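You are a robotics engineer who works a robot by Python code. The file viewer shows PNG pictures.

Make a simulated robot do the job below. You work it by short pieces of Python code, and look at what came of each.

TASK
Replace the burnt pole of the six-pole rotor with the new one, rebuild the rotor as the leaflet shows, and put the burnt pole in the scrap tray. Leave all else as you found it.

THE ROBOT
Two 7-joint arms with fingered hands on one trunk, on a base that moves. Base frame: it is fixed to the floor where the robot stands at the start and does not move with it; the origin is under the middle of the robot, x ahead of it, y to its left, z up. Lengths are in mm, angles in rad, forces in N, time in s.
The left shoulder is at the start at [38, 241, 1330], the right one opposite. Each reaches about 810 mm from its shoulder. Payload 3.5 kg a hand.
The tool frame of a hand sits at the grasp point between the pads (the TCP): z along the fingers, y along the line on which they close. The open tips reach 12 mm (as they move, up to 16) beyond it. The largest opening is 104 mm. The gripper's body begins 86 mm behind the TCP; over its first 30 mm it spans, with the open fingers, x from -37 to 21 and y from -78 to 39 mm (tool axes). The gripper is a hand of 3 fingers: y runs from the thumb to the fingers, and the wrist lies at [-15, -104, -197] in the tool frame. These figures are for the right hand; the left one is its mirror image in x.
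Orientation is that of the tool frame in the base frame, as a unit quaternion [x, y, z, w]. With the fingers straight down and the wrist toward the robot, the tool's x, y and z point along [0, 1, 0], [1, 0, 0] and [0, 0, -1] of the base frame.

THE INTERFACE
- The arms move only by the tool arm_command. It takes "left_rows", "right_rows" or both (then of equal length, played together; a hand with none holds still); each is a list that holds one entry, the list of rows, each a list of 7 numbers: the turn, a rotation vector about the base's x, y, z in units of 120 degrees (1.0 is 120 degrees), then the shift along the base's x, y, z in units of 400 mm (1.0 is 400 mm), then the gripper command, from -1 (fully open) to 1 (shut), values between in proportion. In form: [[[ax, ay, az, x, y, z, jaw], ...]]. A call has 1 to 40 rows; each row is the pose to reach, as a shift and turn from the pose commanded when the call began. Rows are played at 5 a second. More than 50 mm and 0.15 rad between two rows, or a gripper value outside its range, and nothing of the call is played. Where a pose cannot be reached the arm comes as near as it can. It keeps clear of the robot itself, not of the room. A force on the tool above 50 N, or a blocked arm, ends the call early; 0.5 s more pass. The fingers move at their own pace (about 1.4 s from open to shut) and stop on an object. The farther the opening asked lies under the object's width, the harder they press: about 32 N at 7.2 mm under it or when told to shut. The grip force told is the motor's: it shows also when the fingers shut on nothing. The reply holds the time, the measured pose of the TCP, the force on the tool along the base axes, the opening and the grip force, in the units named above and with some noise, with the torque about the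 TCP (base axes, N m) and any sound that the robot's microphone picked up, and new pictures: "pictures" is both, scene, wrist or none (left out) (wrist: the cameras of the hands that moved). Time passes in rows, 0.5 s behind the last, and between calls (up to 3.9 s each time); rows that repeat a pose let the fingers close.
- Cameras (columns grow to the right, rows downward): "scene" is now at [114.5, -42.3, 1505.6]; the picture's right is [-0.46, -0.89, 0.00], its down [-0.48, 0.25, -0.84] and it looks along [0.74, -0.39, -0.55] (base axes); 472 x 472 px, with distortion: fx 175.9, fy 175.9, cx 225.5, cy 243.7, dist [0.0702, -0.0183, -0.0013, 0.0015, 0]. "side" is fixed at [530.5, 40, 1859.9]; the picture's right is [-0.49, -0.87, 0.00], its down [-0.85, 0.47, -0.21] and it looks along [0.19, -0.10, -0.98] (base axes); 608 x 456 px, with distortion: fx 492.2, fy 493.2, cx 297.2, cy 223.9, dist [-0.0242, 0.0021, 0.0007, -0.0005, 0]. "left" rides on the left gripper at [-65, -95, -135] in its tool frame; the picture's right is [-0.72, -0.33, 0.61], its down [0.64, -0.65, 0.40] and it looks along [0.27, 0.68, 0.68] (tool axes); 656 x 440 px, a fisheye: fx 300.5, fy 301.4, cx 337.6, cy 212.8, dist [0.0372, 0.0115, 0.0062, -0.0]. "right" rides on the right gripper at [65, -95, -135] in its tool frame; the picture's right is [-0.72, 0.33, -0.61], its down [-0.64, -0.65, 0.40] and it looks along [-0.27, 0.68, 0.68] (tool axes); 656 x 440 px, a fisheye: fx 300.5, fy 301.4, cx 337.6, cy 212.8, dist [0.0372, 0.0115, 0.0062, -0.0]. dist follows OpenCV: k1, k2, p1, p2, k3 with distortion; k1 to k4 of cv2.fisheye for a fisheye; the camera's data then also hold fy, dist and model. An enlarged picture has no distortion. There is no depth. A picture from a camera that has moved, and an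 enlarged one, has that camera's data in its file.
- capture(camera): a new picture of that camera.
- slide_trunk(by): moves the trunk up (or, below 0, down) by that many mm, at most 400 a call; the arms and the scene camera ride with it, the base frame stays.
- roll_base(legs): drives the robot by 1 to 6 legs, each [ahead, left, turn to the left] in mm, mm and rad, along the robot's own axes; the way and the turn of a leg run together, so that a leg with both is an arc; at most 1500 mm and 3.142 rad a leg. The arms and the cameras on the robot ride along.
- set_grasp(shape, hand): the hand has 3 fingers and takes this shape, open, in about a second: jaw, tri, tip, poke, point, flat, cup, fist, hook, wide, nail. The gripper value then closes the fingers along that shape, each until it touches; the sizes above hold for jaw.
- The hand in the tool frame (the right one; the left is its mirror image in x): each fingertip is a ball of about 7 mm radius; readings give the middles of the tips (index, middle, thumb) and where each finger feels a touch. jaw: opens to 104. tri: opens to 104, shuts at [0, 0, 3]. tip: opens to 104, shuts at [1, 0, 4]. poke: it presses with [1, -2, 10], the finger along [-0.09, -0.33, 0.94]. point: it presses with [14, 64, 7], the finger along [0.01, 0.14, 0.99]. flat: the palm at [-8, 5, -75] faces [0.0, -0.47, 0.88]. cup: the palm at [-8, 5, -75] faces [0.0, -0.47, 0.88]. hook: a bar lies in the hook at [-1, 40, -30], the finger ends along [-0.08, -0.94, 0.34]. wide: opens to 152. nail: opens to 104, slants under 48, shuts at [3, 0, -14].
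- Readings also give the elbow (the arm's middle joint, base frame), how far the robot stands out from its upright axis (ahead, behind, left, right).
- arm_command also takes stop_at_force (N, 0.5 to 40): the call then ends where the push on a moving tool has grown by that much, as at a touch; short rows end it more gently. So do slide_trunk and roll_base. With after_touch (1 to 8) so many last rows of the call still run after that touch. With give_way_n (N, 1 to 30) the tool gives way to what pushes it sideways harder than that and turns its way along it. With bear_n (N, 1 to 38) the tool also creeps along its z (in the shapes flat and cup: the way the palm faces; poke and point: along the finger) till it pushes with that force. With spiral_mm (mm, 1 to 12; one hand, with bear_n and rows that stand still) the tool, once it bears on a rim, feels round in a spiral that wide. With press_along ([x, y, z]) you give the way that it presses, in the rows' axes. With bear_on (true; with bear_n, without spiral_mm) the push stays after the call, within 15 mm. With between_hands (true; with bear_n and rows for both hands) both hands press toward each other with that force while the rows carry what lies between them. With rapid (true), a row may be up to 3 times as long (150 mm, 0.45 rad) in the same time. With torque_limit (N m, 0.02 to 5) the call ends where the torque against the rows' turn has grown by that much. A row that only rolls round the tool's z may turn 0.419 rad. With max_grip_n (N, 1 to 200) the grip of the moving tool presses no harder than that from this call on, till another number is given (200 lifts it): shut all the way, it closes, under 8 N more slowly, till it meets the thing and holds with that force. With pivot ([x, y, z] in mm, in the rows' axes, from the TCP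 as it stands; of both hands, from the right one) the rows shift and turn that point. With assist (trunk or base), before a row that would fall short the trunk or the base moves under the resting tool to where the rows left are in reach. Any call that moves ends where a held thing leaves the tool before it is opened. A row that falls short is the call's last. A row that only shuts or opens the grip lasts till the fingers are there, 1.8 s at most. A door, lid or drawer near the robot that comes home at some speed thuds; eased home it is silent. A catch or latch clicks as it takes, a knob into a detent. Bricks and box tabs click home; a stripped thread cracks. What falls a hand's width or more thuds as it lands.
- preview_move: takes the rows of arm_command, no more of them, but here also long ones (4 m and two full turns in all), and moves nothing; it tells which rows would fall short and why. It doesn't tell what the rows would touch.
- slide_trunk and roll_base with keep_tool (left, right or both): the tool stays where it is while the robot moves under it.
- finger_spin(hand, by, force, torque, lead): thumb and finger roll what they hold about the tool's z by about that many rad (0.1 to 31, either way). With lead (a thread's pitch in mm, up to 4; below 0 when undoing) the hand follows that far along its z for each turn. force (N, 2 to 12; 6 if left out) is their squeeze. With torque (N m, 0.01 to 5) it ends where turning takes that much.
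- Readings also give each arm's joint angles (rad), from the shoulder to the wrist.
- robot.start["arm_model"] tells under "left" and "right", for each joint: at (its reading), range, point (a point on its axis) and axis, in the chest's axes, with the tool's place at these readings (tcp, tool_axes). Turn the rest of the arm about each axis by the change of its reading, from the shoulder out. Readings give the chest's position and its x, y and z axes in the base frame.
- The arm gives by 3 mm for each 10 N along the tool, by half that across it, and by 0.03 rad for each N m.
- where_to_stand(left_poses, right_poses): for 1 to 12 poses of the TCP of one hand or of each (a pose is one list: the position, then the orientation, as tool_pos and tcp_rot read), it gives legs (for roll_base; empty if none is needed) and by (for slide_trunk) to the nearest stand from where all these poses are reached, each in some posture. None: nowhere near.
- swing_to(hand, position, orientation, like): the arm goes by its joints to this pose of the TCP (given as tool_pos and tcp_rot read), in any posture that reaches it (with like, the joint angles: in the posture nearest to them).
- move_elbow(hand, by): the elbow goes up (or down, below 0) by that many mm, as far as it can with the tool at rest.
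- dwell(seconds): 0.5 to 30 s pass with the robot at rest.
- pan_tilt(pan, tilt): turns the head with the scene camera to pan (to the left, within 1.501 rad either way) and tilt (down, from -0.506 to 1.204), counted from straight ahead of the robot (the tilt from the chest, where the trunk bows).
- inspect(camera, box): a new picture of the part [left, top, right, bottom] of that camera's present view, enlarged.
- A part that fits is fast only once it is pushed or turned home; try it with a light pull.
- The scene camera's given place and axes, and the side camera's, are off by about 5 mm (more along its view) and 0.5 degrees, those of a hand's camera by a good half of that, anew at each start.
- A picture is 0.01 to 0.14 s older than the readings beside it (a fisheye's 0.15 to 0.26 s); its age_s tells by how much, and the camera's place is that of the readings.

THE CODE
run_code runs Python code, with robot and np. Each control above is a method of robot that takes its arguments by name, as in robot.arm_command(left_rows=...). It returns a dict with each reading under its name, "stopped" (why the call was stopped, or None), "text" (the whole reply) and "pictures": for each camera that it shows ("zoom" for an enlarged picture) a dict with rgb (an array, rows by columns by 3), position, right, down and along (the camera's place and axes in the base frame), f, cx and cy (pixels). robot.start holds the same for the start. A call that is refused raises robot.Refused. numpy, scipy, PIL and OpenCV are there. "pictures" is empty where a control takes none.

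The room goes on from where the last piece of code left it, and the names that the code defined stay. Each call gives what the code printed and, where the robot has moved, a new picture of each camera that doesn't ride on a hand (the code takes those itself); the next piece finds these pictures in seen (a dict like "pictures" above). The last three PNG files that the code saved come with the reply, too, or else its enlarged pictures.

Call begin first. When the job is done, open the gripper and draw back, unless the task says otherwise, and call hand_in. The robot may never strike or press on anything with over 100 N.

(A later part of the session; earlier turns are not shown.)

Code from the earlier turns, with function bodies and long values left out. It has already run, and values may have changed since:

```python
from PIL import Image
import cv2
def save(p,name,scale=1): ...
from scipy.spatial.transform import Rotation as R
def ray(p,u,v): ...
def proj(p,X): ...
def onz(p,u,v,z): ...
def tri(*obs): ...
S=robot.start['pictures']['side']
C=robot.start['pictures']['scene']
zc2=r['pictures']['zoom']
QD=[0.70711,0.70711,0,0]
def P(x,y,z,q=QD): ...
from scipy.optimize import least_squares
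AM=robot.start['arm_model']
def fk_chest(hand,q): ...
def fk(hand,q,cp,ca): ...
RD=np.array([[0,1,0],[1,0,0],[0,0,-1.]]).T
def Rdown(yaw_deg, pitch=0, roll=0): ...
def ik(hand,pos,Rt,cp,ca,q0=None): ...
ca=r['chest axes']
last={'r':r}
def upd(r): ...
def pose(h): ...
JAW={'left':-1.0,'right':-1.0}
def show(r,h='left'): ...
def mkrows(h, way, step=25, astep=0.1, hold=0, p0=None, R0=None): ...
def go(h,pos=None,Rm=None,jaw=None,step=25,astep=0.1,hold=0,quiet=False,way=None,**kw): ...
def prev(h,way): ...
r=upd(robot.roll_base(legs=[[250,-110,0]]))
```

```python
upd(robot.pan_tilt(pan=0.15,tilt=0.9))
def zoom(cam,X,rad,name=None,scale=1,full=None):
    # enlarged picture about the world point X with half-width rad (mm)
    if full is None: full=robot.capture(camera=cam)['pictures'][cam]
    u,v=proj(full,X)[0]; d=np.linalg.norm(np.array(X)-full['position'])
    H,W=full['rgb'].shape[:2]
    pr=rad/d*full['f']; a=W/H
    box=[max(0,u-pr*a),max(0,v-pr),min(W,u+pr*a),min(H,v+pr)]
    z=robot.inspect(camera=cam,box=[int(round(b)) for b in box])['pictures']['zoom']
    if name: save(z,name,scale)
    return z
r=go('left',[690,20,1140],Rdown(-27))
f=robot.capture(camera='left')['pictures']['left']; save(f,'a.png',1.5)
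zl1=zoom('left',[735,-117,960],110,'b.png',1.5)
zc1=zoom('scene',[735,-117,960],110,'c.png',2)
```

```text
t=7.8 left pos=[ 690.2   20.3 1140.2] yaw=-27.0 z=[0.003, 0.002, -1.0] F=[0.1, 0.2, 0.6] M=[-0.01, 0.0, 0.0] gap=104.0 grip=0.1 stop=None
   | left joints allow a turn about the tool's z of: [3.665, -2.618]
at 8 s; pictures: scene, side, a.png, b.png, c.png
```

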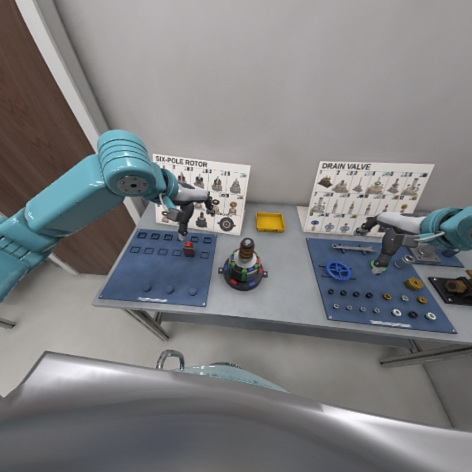

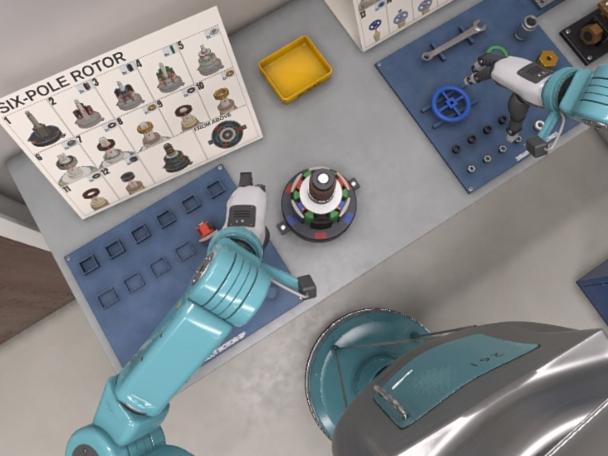

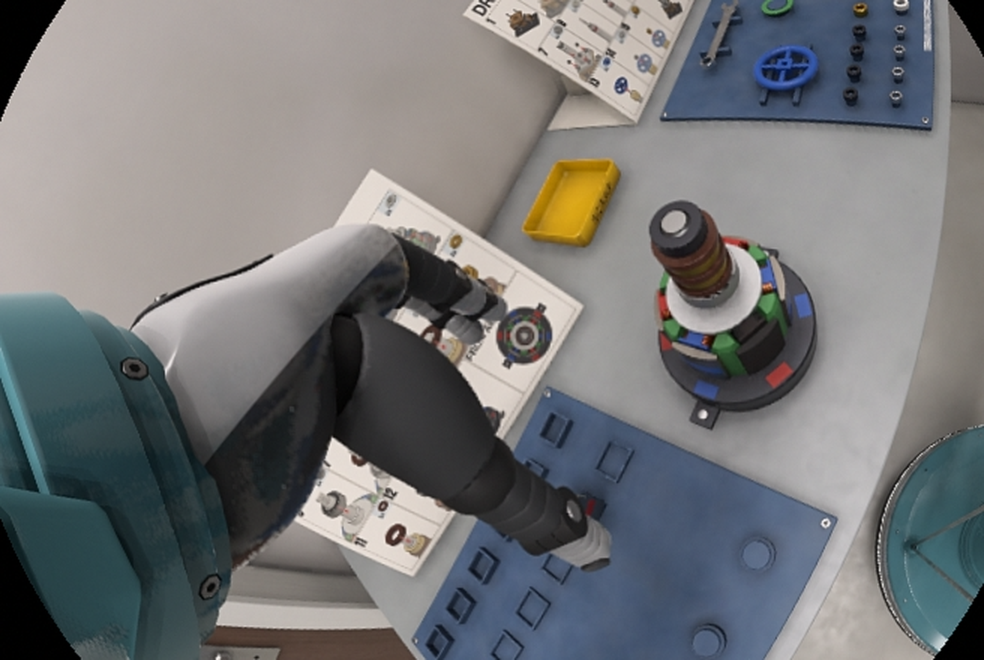

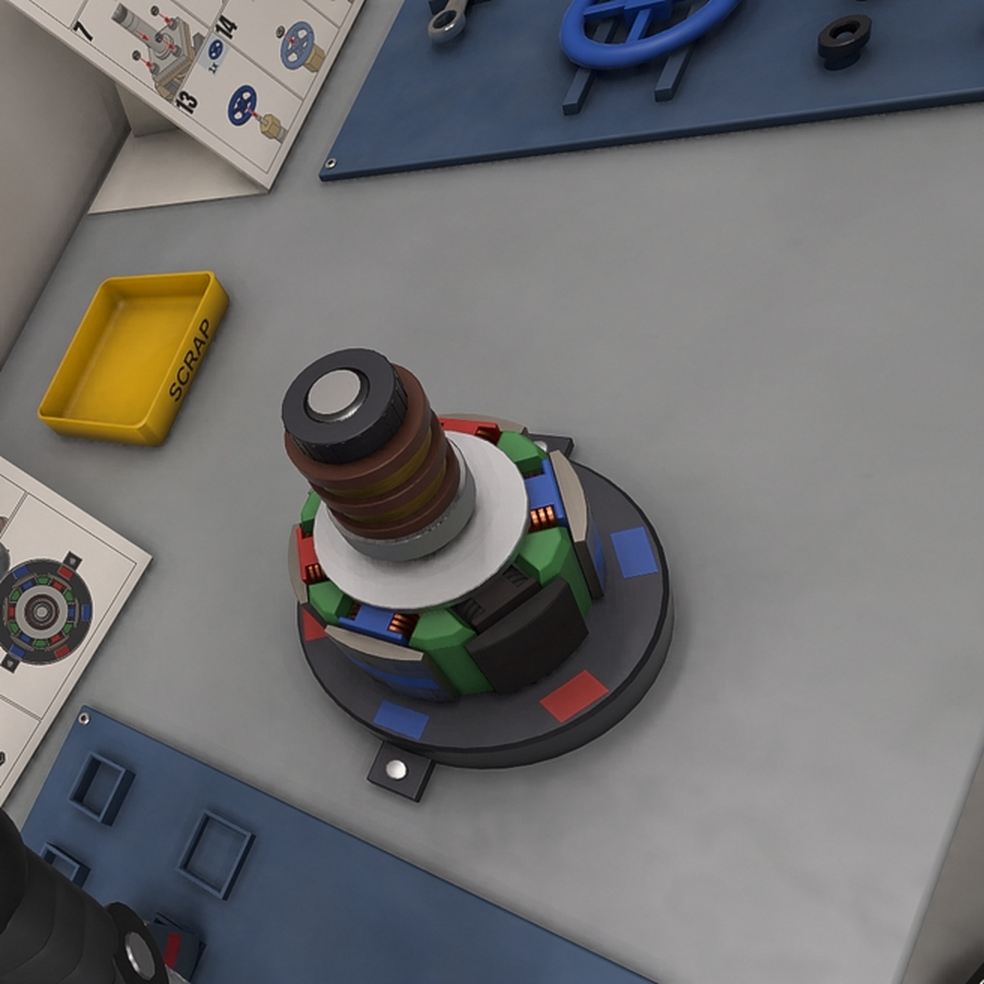

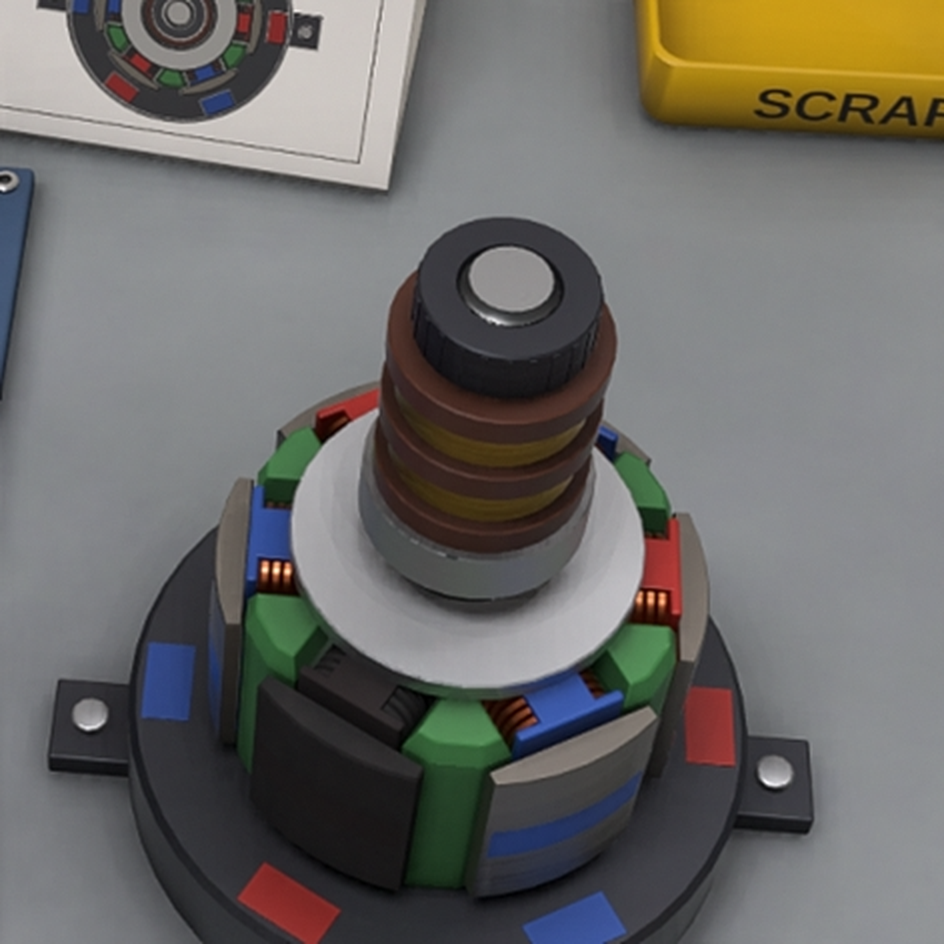

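```python
print(tri((zl1,333/1.5,391/1.5),(zc1,511/2,279/2)), tri((zl1,396/1.5,769/1.5),(zc1,89/2,713/2)),tri((zl1,84/1.5,718/1.5),(zc1,5/2,181/2)))
FE={'top':np.array([735,-117,1039.]),'bL':np.array([729,-28,852.]),'bR':np.array([739,-205,852.]),'mFR':onz(S,302,297,846),'mBR':onz(S,220,168,846)}
print(FE)
def sheet(ims,name,cols=5,size=240):
    rows=(len(ims)+cols-1)//cols
    out=Image.new('RGB',(cols*size,rows*size))
    for i,im in enumerate(ims):
        im=Image.fromarray(np.asarray(im).astype(np.uint8)); s=size/max(im.size)
        out.paste(im.resize((int(im.width*s),int(im.height*s)),Image.LANCZOS),((i%cols)*size,(i//cols)*size))
    out.save(name)
def zoomsq(cam,X,rad,full=None):
    if full is None: full=robot.capture(camera=cam)['pictures'][cam]
    u,v=proj(full,X)[0]; d=np.linalg.norm(np.array(X)-full['position'])
    H,W=full['rgb'].shape[:2]; pr=max(rad/d*full['f'],8)
    if not(pr<u<W-pr and pr<v<H-pr): return None
    return robot.inspect(camera=cam,box=[int(round(b)) for b in (u-pr,v-pr,u+pr,v+pr)])['pictures']['zoom']
VIEWS=[]
def takeview(h,rad=22):
    full=robot.capture(camera=h)['pictures'][h]
    v={'h':h,'pose':pose(h),'full':full,'z':{k:zoomsq(h,X,rad,full) for k,X in FE.items()}}
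    VIEWS.append(v); return v
takeview('left')
go('left',[770,-40,1110],Rdown(-70),hold=2); takeview('left')
go('left',[780,-90,1130],Rdown(5),hold=2); takeview('left')
ims=[(z['rgb'] if z is not None else np.zeros((10,10,3))) for v in VIEWS for z in v['z'].values()]
sheet(ims,'a.png'); print([i.shape for i in ims][:3], {k:v for k,v in VIEWS[0]['z']['top'].items() if k!='rgb'})
```

```text
(array([ 722.61, -117.42, 1049.64]), [2.58, 2.58]) (array([717.43, -30.36, 863.57]), [4.77, 4.77]) (array([868.18,  21.03, 893.03]), [3.97, 3.97])
{'top': array([ 735., -117., 1039.]), 'bL': array([729., -28., 852.]), 'bR': array([ 739., -205.,  852.]), 'mFR': array([584.8 ,  -1.37, 846.  ]), 'mBR': array([911.89,  19.09, 846.  ])}
t=10.0 left pos=[ 768.7  -40.9 1109.6] yaw=-70.2 z=[-0.001, 0.004, -1.0] F=[-0.42, -0.14, -0.04] M=[-0.01, -0.01, -0.01] gap=104.0 grip=0.2 stop=None
   | left joints allow a turn about the tool's z of: [1.222, -3.316]
t=13.3 left pos=[ 779.3  -89.9 1130.3] yaw=5.5 z=[-0.001, -0.007, -1.0] F=[0.0, -0.02, 0.1] M=[0.01, 0.04, -0.02] gap=104.0 grip=0.1 stop=None
   | left joints allow a turn about the tool's z of: [2.269, -1.571]
[(656, 656, 3), (656, 656, 3), (656, 656, 3)] {'position': array([ 574.3,    6.3, 1274.3]), 'right': array([-0.62, -0.49, -0.62]), 'down': array([-0.29,  0.87, -0.4 ]), 'along': array([ 0.73, -0.07, -0.68]), 'f': 2447.2, 'cx': -590.6, 'cy': 840.1, 'age_s': 0.172}
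at 13 s; pictures: scene, side, a.png
```

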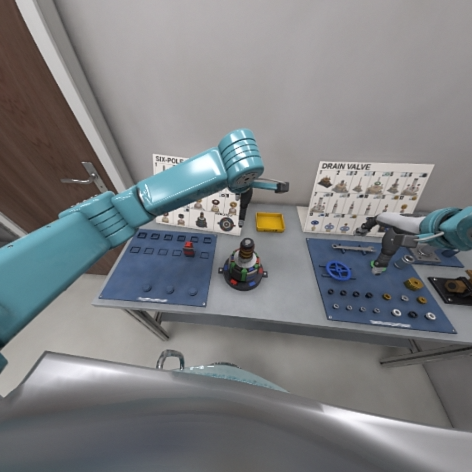

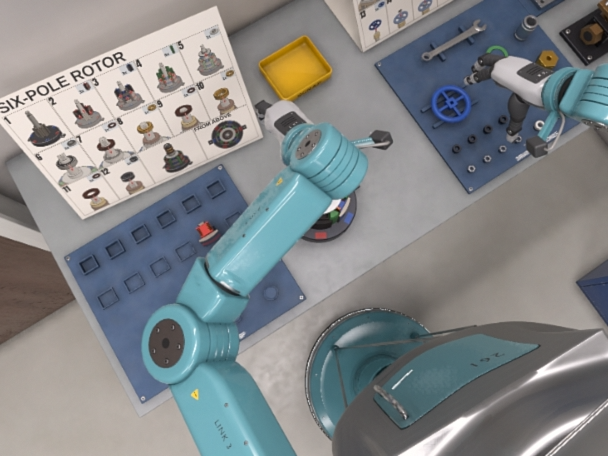

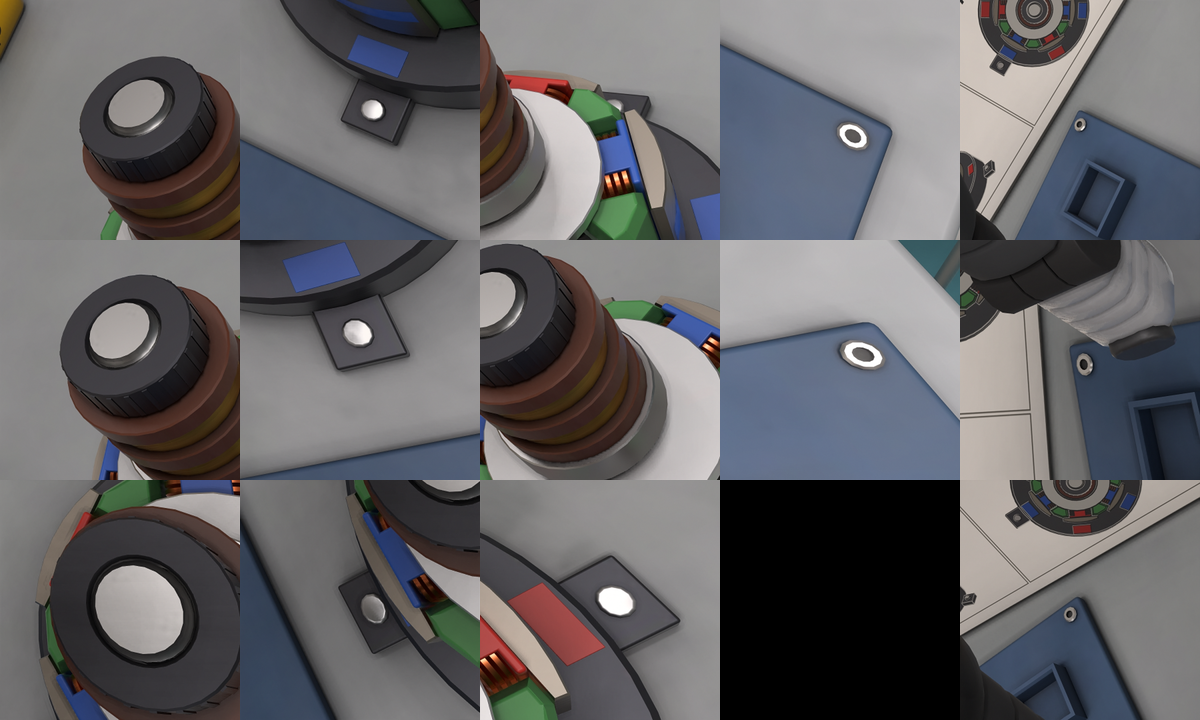

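```python
go('left',[720,20,1110],Rdown(-10),hold=2); takeview('left')
go('left',[720,50,980],Rdown(-35),hold=2); takeview('left')
go('left',[680,50,1000],Rdown(-60),hold=2); takeview('left')
ims=[(z['rgb'] if z is not None else np.zeros((10,10,3))) for v in VIEWS[3:] for z in v['z'].values()]
sheet(ims,'a.png')
save(VIEWS[4]['full'],'b.png',1.5)
```

```text
t=15.0 left pos=[ 719.5   20.2 1110.2] yaw=-10.4 z=[0.007, 0.001, -1.0] F=[-0.47, -0.06, 0.69] M=[0.01, 0.0, -0.01] gap=104.0 grip=0.0 stop=None
   | left joints allow a turn about the tool's z of: [3.665, -2.094]
t=16.8 left pos=[722.4  50.1 979.1] yaw=-35.0 z=[0.001, 0.007, -1.0] F=[0.09, -0.26, -0.06] M=[0.0, 0.02, 0.02] gap=104.0 grip=0.0 stop=None
   | left joints allow a turn about the tool's z of: [3.142, -1.396]
t=18.3 left pos=[ 679.    50.2 1002.3] yaw=-60.1 z=[-0.004, 0.001, -1.0] F=[-0.83, 0.18, 0.15] M=[-0.01, -0.02, 0.01] gap=104.0 grip=0.2 stop=None
   | left joints allow a turn about the tool's z of: [2.967, -2.793]
at 18 s; pictures: scene, side, a.png, b.png
```

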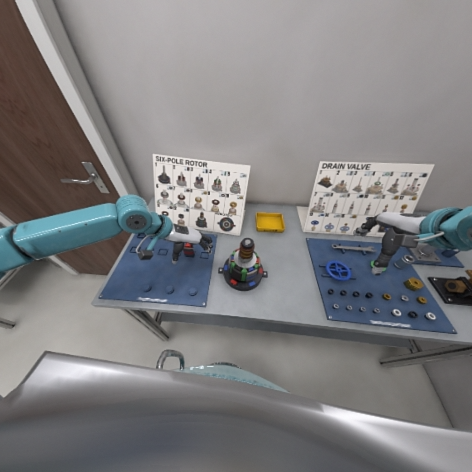

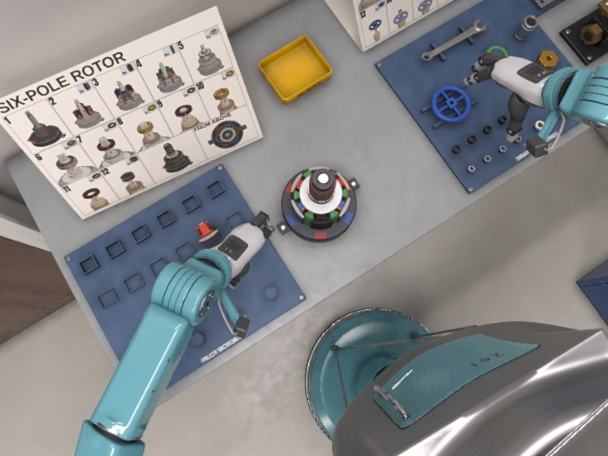

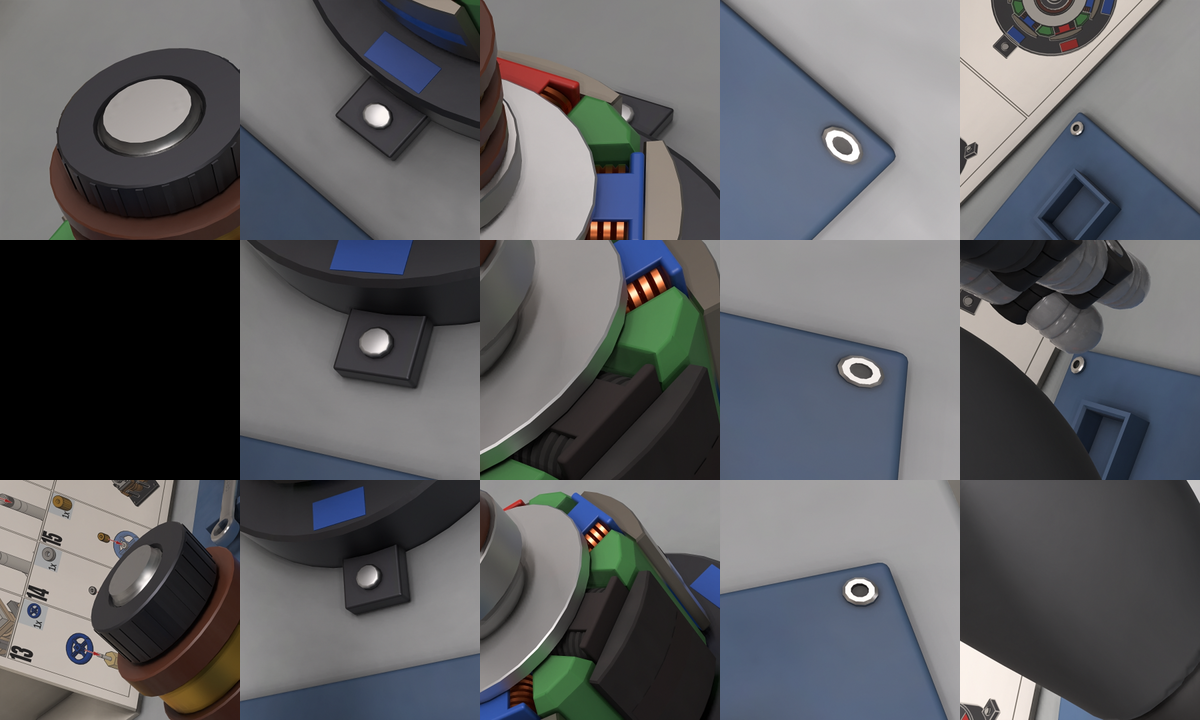

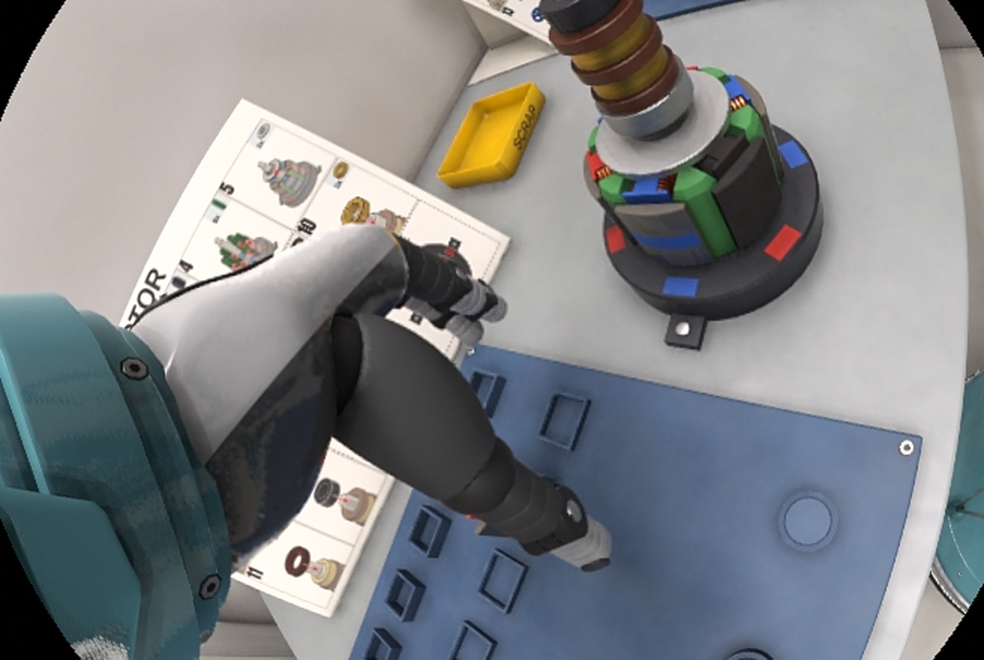

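```python
OBS={0:dict(top=(136,104),bL=(132,110),mFR=(132,136),mBR=(120,124.5)),
1:dict(top=(120,89),bL=(117.5,92.5),mFR=(142,114),mBR=(126,125)),
2:dict(top=(139,129),bL=(133,128),bR=(135,120),mBR=(110,134)),
3:dict(top=(147,112),bL=(136,116),mFR=(122,145.5),mBR=(117,128)),
4:dict(bL=(135.5,102.5),mFR=(141,131),mBR=(117.5,124)),
5:dict(top=(131,91),bL=(128.5,96.5),mFR=(140.5,111))}
CAL={'left':np.zeros(6),'right':np.zeros(6),'scene':np.zeros(6),'side':np.zeros(6)}
def corr(p,c):
    q=dict(p); A=np.stack([p['right'],p['down'],p['along']],1).astype(float)
    U,_,Vt=np.linalg.svd(A); A=U@Vt
    A2=A@R.from_rotvec(c[:3]).as_matrix()
    q['position']=np.array(p['position'])+A@c[3:6]; q['right'],q['down'],q['along']=A2.T
    return q
obsL=[]
for i,d in OBS.items():
    for k,(u,v) in d.items():
        z=VIEWS[i]['z'][k]; s=max(z['rgb'].shape[:2])/240
        obsL.append((k,z,u*s-0.5,v*s-0.5,i))
names=['top','bL','mFR','mBR']
def resid(x):
    c=x[:6]; P=dict(zip(names,x[6:].reshape(-1,3))); out=[]
    for k,z,u,v,i in obsL:
        if k not in P: continue
        o,d=ray(corr(z,c),u,v); w=P[k]-o; out+=list(w-d*(w@d))
    return np.r_[out,c[:3]/0.005*0.3,c[3:]/3*0.3]
s=least_squares(resid,np.r_[np.zeros(6),np.concatenate([FE[k] for k in names])])
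print(np.degrees(s.x[:3]),s.x[3:6]); print(s.x[6:].reshape(-1,3)); print(np.linalg.norm(s.fun[:-6].reshape(-1,3),axis=1))
cov=np.linalg.inv(s.jac.T@s.jac)*0.3**2; print(np.sqrt(np.diag(cov)))
```

```text
[-0.35 -0.1  -0.21] [ 1.64 -2.46 -2.25]
[[ 728.54 -123.73 1043.32]
 [ 722.64  -35.22  854.23]
 [ 576.95   -0.36  852.81]
 [ 900.93   22.34  854.82]]
[0.21 0.2  0.41 0.76 0.17 0.35 0.43 1.01 0.15 0.43 0.44 0.17 0.4  0.52 0.65 0.34 0.19 0.3  0.23 0.45 0.53]
[0.   0.   0.   1.84 1.28 2.04 0.28 0.3  2.98 0.23 0.21 3.03 0.27 0.3  3.08 0.43 0.29 3.08]
at 18 s; pictures: none, as the robot has not moved
```

```python
CAL['left']=s.x[:6].copy()
for k,X in zip(names,s.x[6:].reshape(-1,3)): FE[k]=X.copy()
FE['bR']=2*np.r_[FE['top'][:2],FE['bL'][2]]-FE['bL']
r=go('left',[660,30,1060],Rdown(-55,35),hold=2); v=takeview('left'); save(v['full'],'b.png',1.5)
zside=zoomsq('left',[728.5,-123.7,985],70); save(zside,'c.png',1.5)
print(r['left_joint angles'])
r=go('left',[680,20,1080],Rdown(-40,15,-30),hold=2); v=takeview('left')
print(r['left_joint angles'])
ims=[(z['rgb'] if z is not None else np.zeros((10,10,3))) for v in VIEWS[6:] for z in v['z'].values()]
sheet(ims,'a.png')
```

```text
t=20.4 left pos=[ 660.7   30.6 1059.3] yaw=-54.9 z=[0.333, -0.469, -0.818] F=[-0.07, 0.31, 0.25] M=[0.01, 0.01, 0.03] gap=104.0 grip=0.0 stop=None
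   | left joints allow a turn about the tool's z of: [0.0, 0.0]
[0.632, 1.208, -1.091, 2.161, 1.337, -0.115, -0.3]
t=22.3 left pos=[ 679.2   19.6 1078.8] yaw=-40.1 z=[-0.155, -0.534, -0.831] F=[0.18, 0.62, 0.1] M=[0.01, 0.0, -0.01] gap=104.0 grip=0.0 stop=None
   | left joints allow a turn about the tool's z of: [2.967, -2.793]
[0.915, 1.058, -1.103, 1.932, 1.812, -0.614, -0.115]
at 22 s; pictures: scene, side, b.png, c.png, a.png
```

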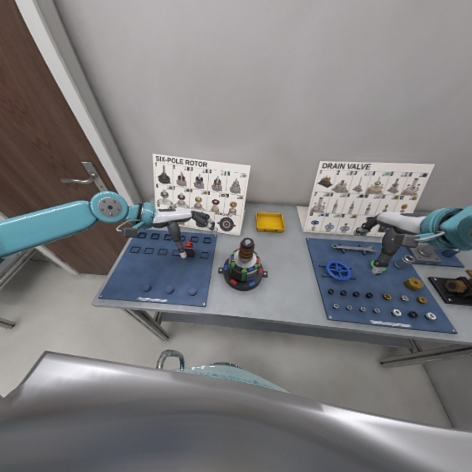

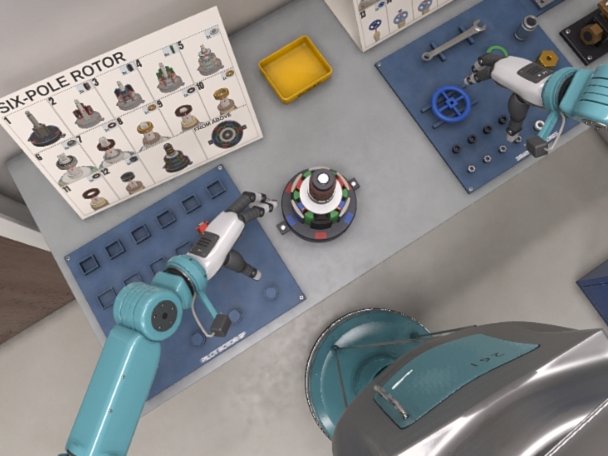

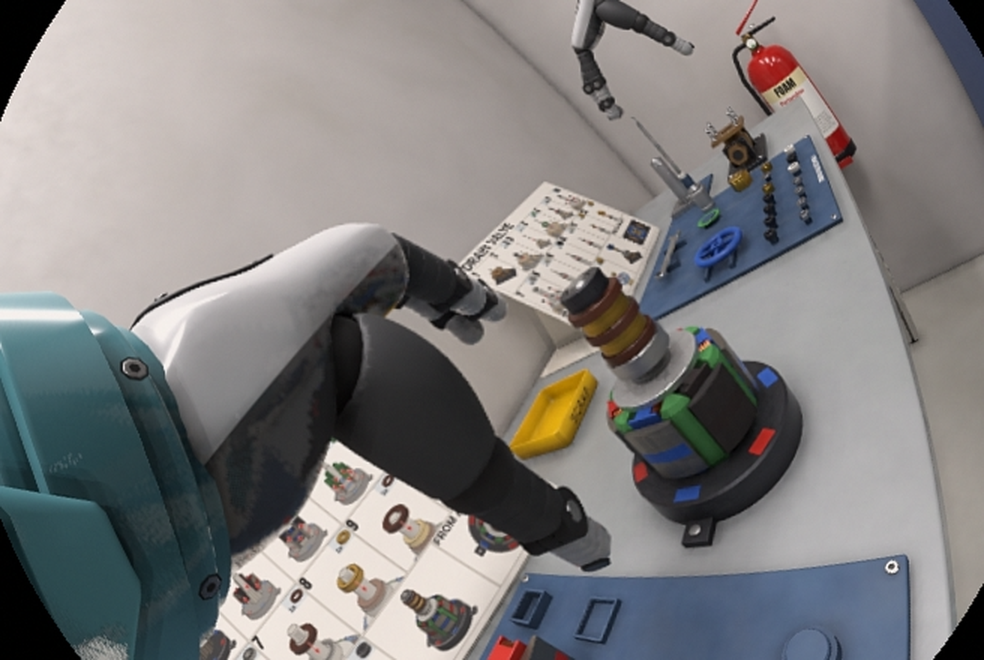

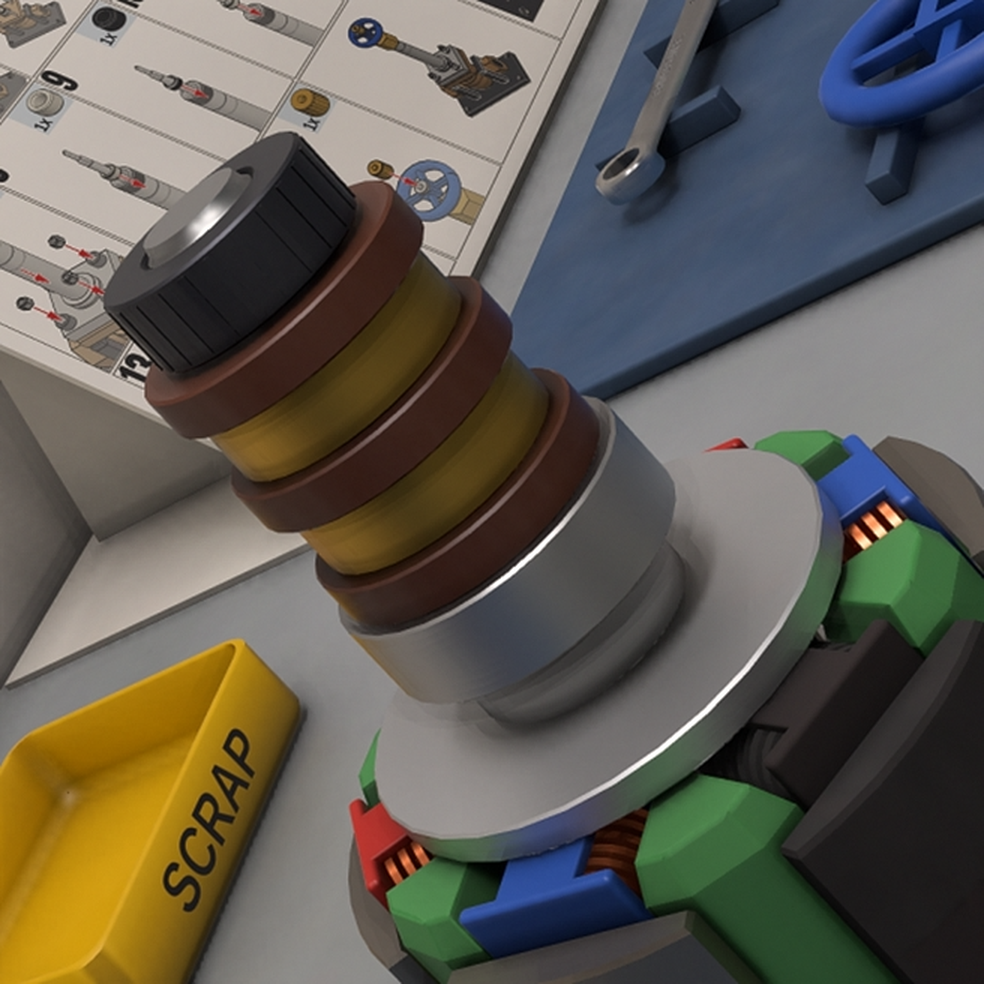

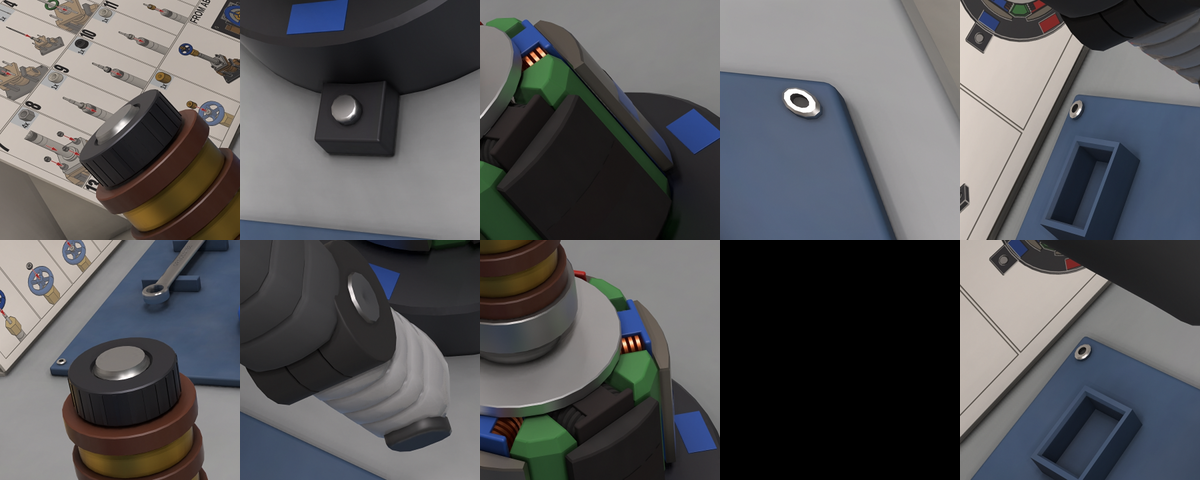

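```python
OBS[6]=dict(top=(113,123),bL=(106.5,107.5),mFR=(81,101.5),mBR=(116,108.5)); OBS[7]=dict(top=(121,118),mBR=(123,112))
obsL=[]
for i,d in OBS.items():
    for k,(u,v) in d.items():
        z=VIEWS[i]['z'][k]; sc=max(z['rgb'].shape[:2])/240
        obsL.append((k,z,u*sc-0.5,v*sc-0.5,i))
s=least_squares(resid,s.x)
print(np.degrees(s.x[:3]),s.x[3:6]); print(s.x[6:].reshape(-1,3)); print(np.linalg.norm(s.fun[:-6].reshape(-1,3),axis=1))
cov=np.linalg.inv(s.jac.T@s.jac)*0.3**2; print(np.sqrt(np.diag(cov)))
CAL['left']=s.x[:6].copy()
for k,X in zip(names,s.x[6:].reshape(-1,3)): FE[k]=X.copy()
AX=FE['top'][:2].copy()
def planeview(p,O,ex,ey,half,ppm,grid=10,lab=None):
    # resample picture p on the plane O+a*ex+b*ey (b up in the picture)
    hx,hy=(half,half) if np.isscalar(half) else half
    W=int(2*hx*ppm);H=int(2*hy*ppm)
    a=(np.arange(W)-W/2)/ppm; b=(H/2-np.arange(H))/ppm
    A,B=np.meshgrid(a,b); X=np.array(O)+A[...,None]*np.array(ex)+B[...,None]*np.array(ey)
    if p.get('dist') is None:
        Xc=X-np.array(p['position']); zc_=Xc@np.array(p['along'])
        uv=np.stack([Xc@np.array(p['right'])/zc_*p['f']+p['cx'],Xc@np.array(p['down'])/zc_*p.get('fy',p['f'])+p['cy']],-1).astype(np.float32)
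    else: uv=proj(p,X.reshape(-1,3)).reshape(H,W,2).astype(np.float32)
    im=cv2.remap(np.ascontiguousarray(p['rgb']).astype(np.uint8),uv[...,0],uv[...,1],cv2.INTER_CUBIC)
    if grid:
        o=lab if lab is not None else (0,0)
        for g in np.arange(np.ceil((o[0]-hx)/grid)*grid,o[0]+hx,grid):
            x=int(round((g-o[0])*ppm+W/2)); cv2.line(im,(x,0),(x,10),(255,255,0),1); cv2.putText(im,str(int(g)),(x-12,24),0,0.4,(255,255,0),1)
            for g2 in np.arange(np.ceil((o[1]-hy)/grid)*grid,o[1]+hy,grid):
                y=int(round(H/2-(g2-o[1])*ppm)); cv2.circle(im,(x,y),1,(255,255,0),-1)
        for g in np.arange(np.ceil((o[1]-hy)/grid)*grid,o[1]+hy,grid):
            y=int(round(H/2-(g-o[1])*ppm)); cv2.line(im,(0,y),(10,y),(255,255,0),1); cv2.putText(im,str(int(g)),(12,y+4),0,0.4,(255,255,0),1)
    return im
def upright(p,X,half,ppm,grid=10):
    d=np.array(X,float)-p['position']; d[2]=0; d/=np.linalg.norm(d); ex=np.array([d[1],-d[0],0])
    return planeview(p,X,ex,[0,0,1],half,ppm,grid,lab=(0,X[2]))
def topview(p,X,half,ppm,grid=10):
    # picture right = -y, picture up = +x ; labels: -y across, x up
    return planeview(p,X,[0,-1,0],[1,0,0],half,ppm,grid,lab=(-X[1],X[0]))
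def sv(im,name): Image.fromarray(im).save(name)
zs2=corr(zside,CAL['left'])
sv(upright(zs2,[*AX,985],(55,70),8),'a.png'); print(zs2['position'])
```

```text
[-0.29  0.03 -0.14] [-1.55 -3.99 -4.81]
[[ 728.6  -123.58 1047.49]
 [ 722.61  -35.31  858.38]
 [ 577.06   -0.09  857.33]
 [ 901.37   21.95  858.24]]
[0.37 0.24 0.34 0.89 0.38 0.41 0.4  1.01 0.3  0.43 0.53 0.08 0.41 0.46 0.62 0.42 0.19 0.38 0.31 0.45 0.55 1.23 0.52 0.07 0.4  0.77 0.22]
[0.   0.   0.   0.48 0.41 0.33 0.24 0.27 0.36 0.21 0.21 0.47 0.25 0.27 0.59 0.35 0.26 0.45]
[ 513.04  122.09 1117.25]
at 22 s; pictures: a.png
```

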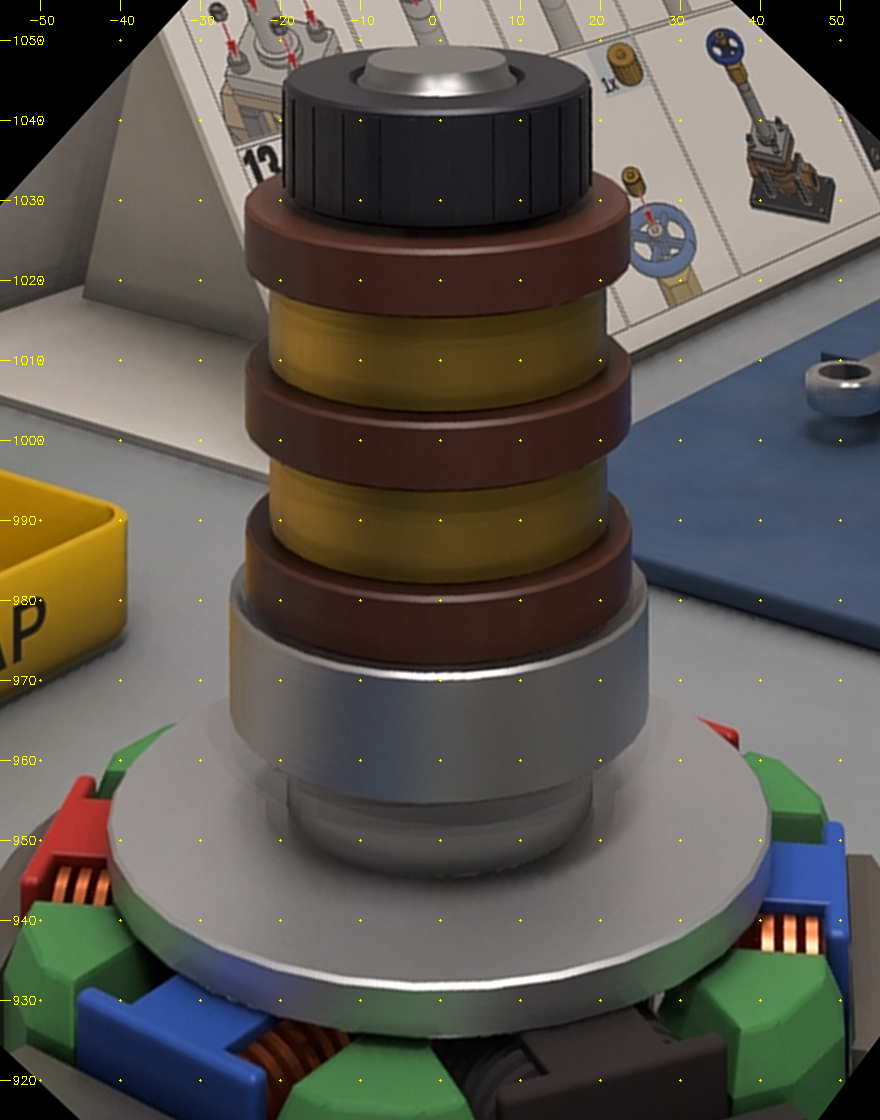

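```python
CAMT={'right':(np.array([65,-95,-135.]),np.array([[-0.72,0.33,-0.61],[-0.64,-0.65,0.40],[-0.27,0.68,0.68]]).T),
      'left':(np.array([-65,-95,-135.]),np.array([[-0.72,-0.33,0.61],[0.64,-0.65,0.40],[0.27,0.68,0.68]]).T)}
def vcam(h,pos,Rm):
    t,A=CAMT[h]; B=Rm@A; p=dict(robot.start['pictures'][h]); p['position']=np.array(pos)+Rm@t; p['right'],p['down'],p['along']=B.T; return p
def chest(): return np.array(last['r']['chest position']),last['r']['chest axes']
cp,ca=chest(); q0=np.array(last['r']['right_joint angles'])
for yaw,pitch,roll in [(30,20,0),(45,20,0),(45,30,0),(30,20,20),(20,10,25),(45,10,20),(60,30,0),(30,0,30)]:
    Rm=Rdown(yaw,pitch,roll); cam=np.array([640,-370,1090.]); pos=cam-Rm@CAMT['right'][0]
    q,e,mg=ik('right',pos,Rm,cp,ca,q0)
    print(yaw,pitch,roll,'tcp',pos,'tip',pos+Rm@[0,66,5],'px',proj(vcam('right',pos,Rm),[[*AX,1040],[*AX,940]]).ravel(),q,round(e,1),round(mg,2),'elbow',fk('right',q,cp,ca)[2][3])
```

```text
30 20 0 tcp [ 789.8  -358.57  995.63] tip [ 844.99 -326.7  1013.51] px [147.38 -30.43  94.6   77.73] [ 0.54  0.91 -0.71  1.74  0.94 -0.56  0.05] 0.0 0.78 elbow [ 404.58 -580.07 1164.4 ]
45 20 0 tcp [ 781.73 -320.19  995.63] tip [ 826.8  -275.13 1013.51] px [222.4   16.69 163.05 109.47] [ 0.49  0.74 -0.51  1.65  1.27 -0.78 -0.51] 0.0 0.86 elbow [ 413.3  -545.05 1129.86]
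45 30 0 tcp [ 791.87 -310.06 1020.59] tip [ 834.05 -267.87 1049.26] px [187.23  56.6  127.18 149.47] [ 0.37  0.6  -0.28  1.66  1.33 -0.79 -0.71] 0.0 0.86 elbow [ 398.97 -516.37 1098.62]
30 20 20 tcp [ 768.92 -312.78  982.39] tip [ 823.17 -279.48 1000.55] px [171.11  58.68 149.42 166.09] [ 0.38  0.62 -0.33  1.58  1.36 -0.85 -0.41] 0.0 0.94 elbow [ 398.04 -521.64 1101.99]
20 10 25 tcp [ 753.   -330.85  958.95] tip [ 814.09 -306.36  965.95] px [136.12  32.61 137.24 145.07] [ 0.39  0.74 -0.46  1.6   1.28 -0.8  -0.07] 0.0 0.91 elbow [ 393.22 -546.75 1120.5 ]
45 10 20 tcp [ 735.   -296.08  959.67] tip [ 780.33 -248.33  966.51] px [271.12  35.58 242.43 135.9 ] [ 0.56  0.69 -0.59  1.48  1.51 -1.01 -0.51] 0.0 1.0 elbow [ 431.07 -532.35 1129.68]
60 30 0 tcp [ 771.18 -272.79 1020.59] tip [ 801.01 -221.13 1049.26] px [251.42 106.7  187.81 189.  ] [ 0.45  0.55 -0.32  1.57  1.52 -0.98 -0.96] 0.0 0.94 elbow [ 419.06 -503.45 1100.06]
30 0 30 tcp [ 716.67 -312.79  940.59] tip [ 772.58 -277.63  936.26] px [209.58  10.7  214.96 117.7 ] [ 0.51  0.75 -0.61  1.5   1.47 -0.97 -0.17] 0.0 1.02 elbow [ 416.49 -545.28 1132.06]
at 22 s; pictures: none, as the robot has not moved
```

```python
Rm=Rdown(42,28,15); cam=np.array([630,-395,1090.]); pos=cam-Rm@CAMT['right'][0]; print(pos)
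ROBS=(pos.copy(),Rm.copy())
r=go('right',pos,Rm,hold=1)
r=go('left',way=[([680,20,1130],Rdown(-27),None),([*AX,1110],Rdown(-27),None)],hold=2)
fr=robot.capture(camera='right')['pictures']['right']; save(fr,'a.png',1.5)
fl=robot.capture(camera='left')['pictures']['left']; save(fl,'b.png',1.5)
print(r['left_joint angles'],r['right_joint angles'],r['chest position'])
```

```text
[ 762.33 -313.32 1004.61]
t=24.7 right pos=[ 762.9 -312.6 1004. ] yaw=41.9 z=[0.165, 0.496, -0.852] F=[-0.4, 0.8, 1.0] M=[0.03, -0.01, -0.02] gap=103.4 grip=0.1 stop=None
   | right joints allow a turn about the tool's z of: [2.269, -2.443]
t=28.1 left pos=[ 729.4 -124.9 1109.1] yaw=-26.8 z=[0.001, 0.003, -1.0] F=[0.2, -0.09, 0.09] M=[0.01, 0.0, 0.03] gap=104.0 grip=0.0 stop=None
   | left joints allow a turn about the tool's z of: [2.094, -2.269]
[1.344, 0.337, -1.328, 1.822, 0.826, -1.398, 0.953] [0.394, 0.703, -0.372, 1.56, 1.665, -0.831, -0.766] [270.9, -112.1, 1331.6]
at 28 s; pictures: scene, side, a.png, b.png
```

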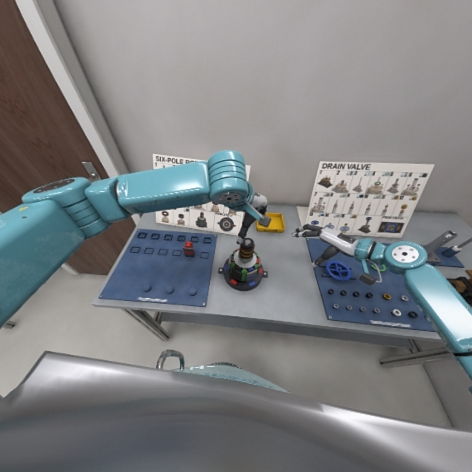

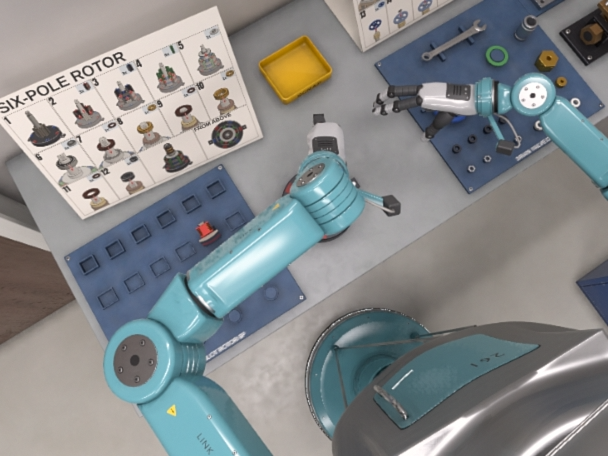

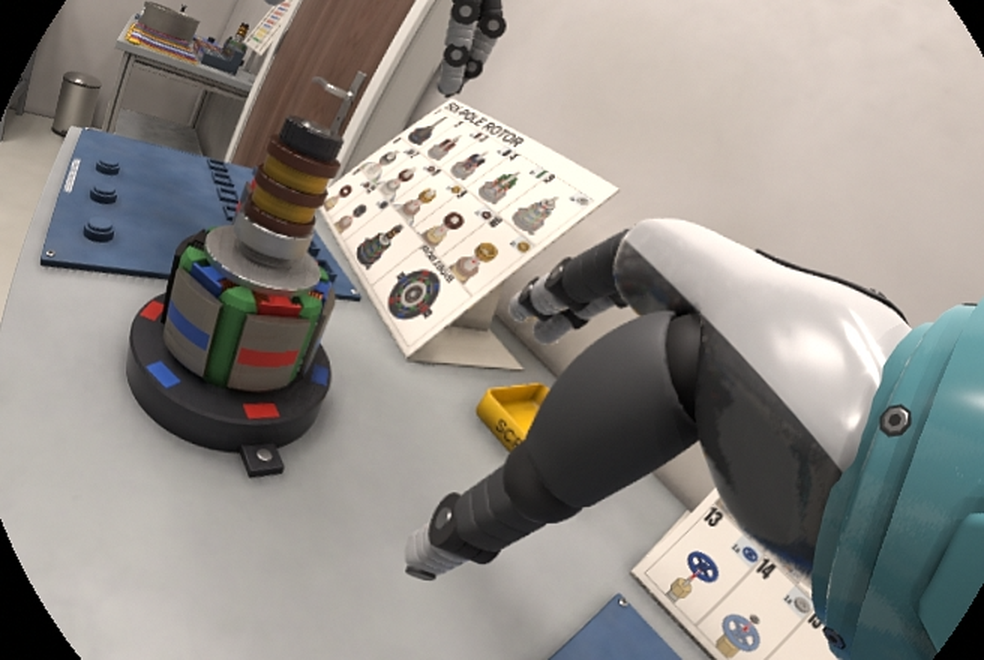

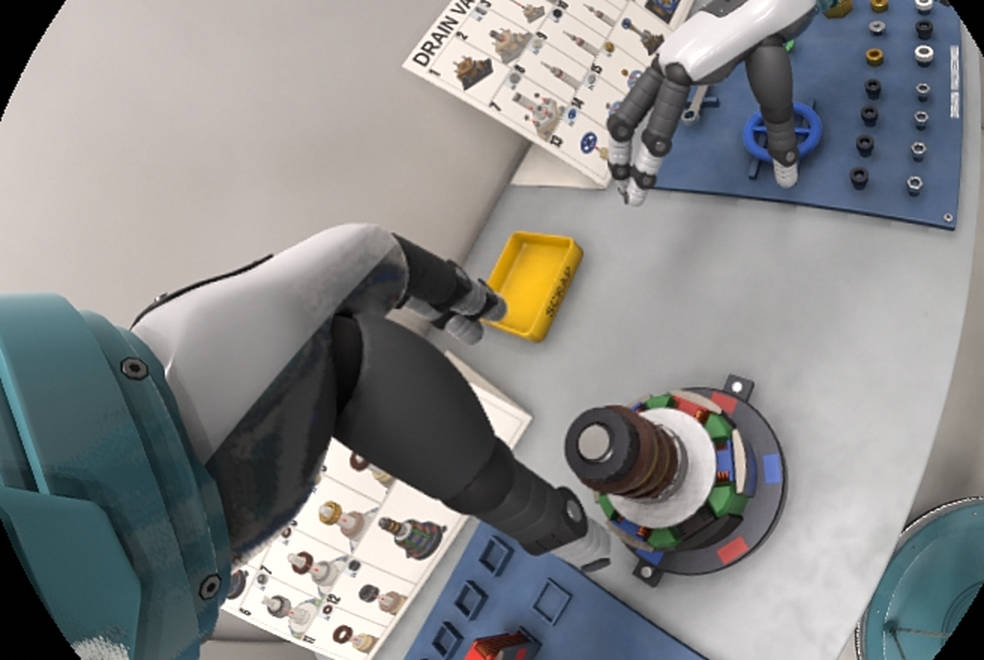

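```python
pr_,Rr_=pose('right'); cam=pr_+Rr_@CAMT['right'][0]
d=np.r_[AX,0]-cam; d[2]=0; d/=np.linalg.norm(d); ax=np.cross(d,[0,0,1.])
Rm=R.from_rotvec(ax*np.radians(12)).as_matrix()@Rr_; pos=cam-Rm@CAMT['right'][0]
r=go('right',pos,Rm,hold=1); ROBS=(pos.copy(),Rm.copy())
r=go('left',[*AX,1090],Rdown(-27),hold=1)
ims=[]; TIPS={}
for shape in ['jaw','tri','tip','nail']:
    r=upd(robot.set_grasp(shape=shape,hand='left')); JAW['left']=-1
    for j in [-0.5,0,0.25,0.6,0.9]:
        r=go('left',jaw=j,hold=1,quiet=True)
        print(shape,j,r['left_finger_gap'],r['left_fingertips'],r['left_tool_pos'])
        TIPS[shape,j]=(r['left_finger_gap'],r['left_fingertips'])
        if j in (0,0.6):
            z=zoomsq('right',[*AX,1110],60); ims.append(upright(z,[*AX,1110],55,3.5,grid=0))
sheet(ims,'a.png',cols=4,size=385)
```

```text
t=29.0 right pos=[ 765.9 -298.4 1031.6] yaw=38.1 z=[0.226, 0.648, -0.727] F=[-0.2, -0.2, -0.4] M=[-0.01, -0.03, 0.0] gap=103.4 grip=0.0 stop=None
   | right joints allow a turn about the tool's z of: [0.349, -2.269]
t=29.8 left pos=[ 728.8 -122.3 1091.5] yaw=-26.8 z=[0.001, 0.003, -1.0] F=[0.8, 0.1, 0.5] M=[-0.01, 0.01, -0.02] gap=104.0 grip=0.1 stop=None
   | left joints allow a turn about the tool's z of: [2.094, -2.269]
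jaw -0.5 77.3 [[-5.7, 45.8, 3.8], [11.2, 45.7, 3.5], [0.1, -47.0, 3.1]] [728.7, -122.3, 1091.6]
jaw 0 50.7 [[-6.2, 33.4, 4.4], [10.8, 33.3, 3.8], [0.6, -34.3, 3.1]] [728.7, -122.3, 1091.6]
jaw 0.25 37.0 [[-6.6, 26.3, 4.5], [11.4, 26.3, 4.2], [-0.5, -25.4, 3.1]] [728.7, -122.3, 1091.6]
jaw 0.6 18.7 [[-5.9, 18.0, 3.5], [11.0, 17.6, 3.6], [-0.7, -16.5, 2.2]] [728.7, -122.3, 1091.6]
jaw 0.9 4.2 [[-6.3, 9.2, 3.2], [11.9, 10.1, 3.8], [-0.1, -9.8, 3.7]] [728.7, -122.3, 1091.6]
tri -0.5 77.8 [[-8.8, 46.8, 3.0], [8.8, 46.0, 3.8], [-0.1, -47.6, 3.0]] [728.7, -122.3, 1091.6]
tri 0 51.2 [[-9.2, 32.8, 3.9], [8.9, 33.5, 3.8], [0.0, -33.7, 2.0]] [728.7, -122.3, 1091.6]
tri 0.25 38.7 [[-7.9, 25.8, 4.2], [9.1, 26.7, 4.1], [0.2, -26.1, 2.6]] [728.7, -122.3, 1091.6]
tri 0.6 19.8 [[-8.7, 17.3, 4.7], [9.2, 16.6, 3.9], [0.6, -16.5, 2.1]] [728.7, -122.3, 1091.6]
tri 0.9 6.8 [[-8.6, 9.3, 2.7], [9.8, 10.1, 3.0], [0.3, -10.0, 3.8]] [728.7, -122.3, 1091.6]
tip -0.5 75.9 [[-0.2, 45.6, 4.6], [9.2, -4.3, -47.0], [0.0, -46.3, 3.1]] [728.7, -122.3, 1091.6]
tip 0 51.2 [[-0.3, 32.4, 4.8], [9.2, -4.3, -47.0], [-0.3, -33.6, 3.6]] [728.7, -122.3, 1091.6]
tip 0.25 39.3 [[-0.3, 27.1, 3.9], [9.2, -4.3, -47.0], [0.7, -27.1, 2.6]] [728.7, -122.3, 1091.6]
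tip 0.6 18.8 [[-0.2, 15.0, 3.1], [9.2, -4.3, -47.0], [0.3, -14.9, 1.8]] [728.7, -122.3, 1091.6]
tip 0.9 6.5 [[-0.6, 8.8, 3.6], [9.5, -4.4, -48.4], [-0.4, -7.9, 1.6]] [728.7, -122.3, 1091.6]
nail -0.5 78.6 [[0.1, 45.6, 4.6], [9.2, -3.8, -47.2], [0.5, -46.8, 3.0]] [728.7, -122.3, 1091.6]
nail 0 52.8 [[0.2, 31.6, -11.1], [9.3, -4.0, -47.9], [-0.3, -35.2, -11.0]] [728.8, -122.3, 1091.6]
nail 0.25 40.2 [[-1.1, 26.2, -14.1], [9.1, -4.1, -47.4], [-0.9, -26.6, -15.1]] [728.7, -122.3, 1091.6]
nail 0.6 20.5 [[-3.2, 17.1, -14.2], [9.1, -4.1, -47.4], [-2.7, -17.3, -14.9]] [728.7, -122.3, 1091.6]
nail 0.9 4.9 [[-3.7, 9.8, -14.2], [9.1, -4.1, -47.4], [-2.5, -9.8, -15.0]] [728.7, -122.3, 1091.6]
at 60 s; pictures: scene, side, a.png
```

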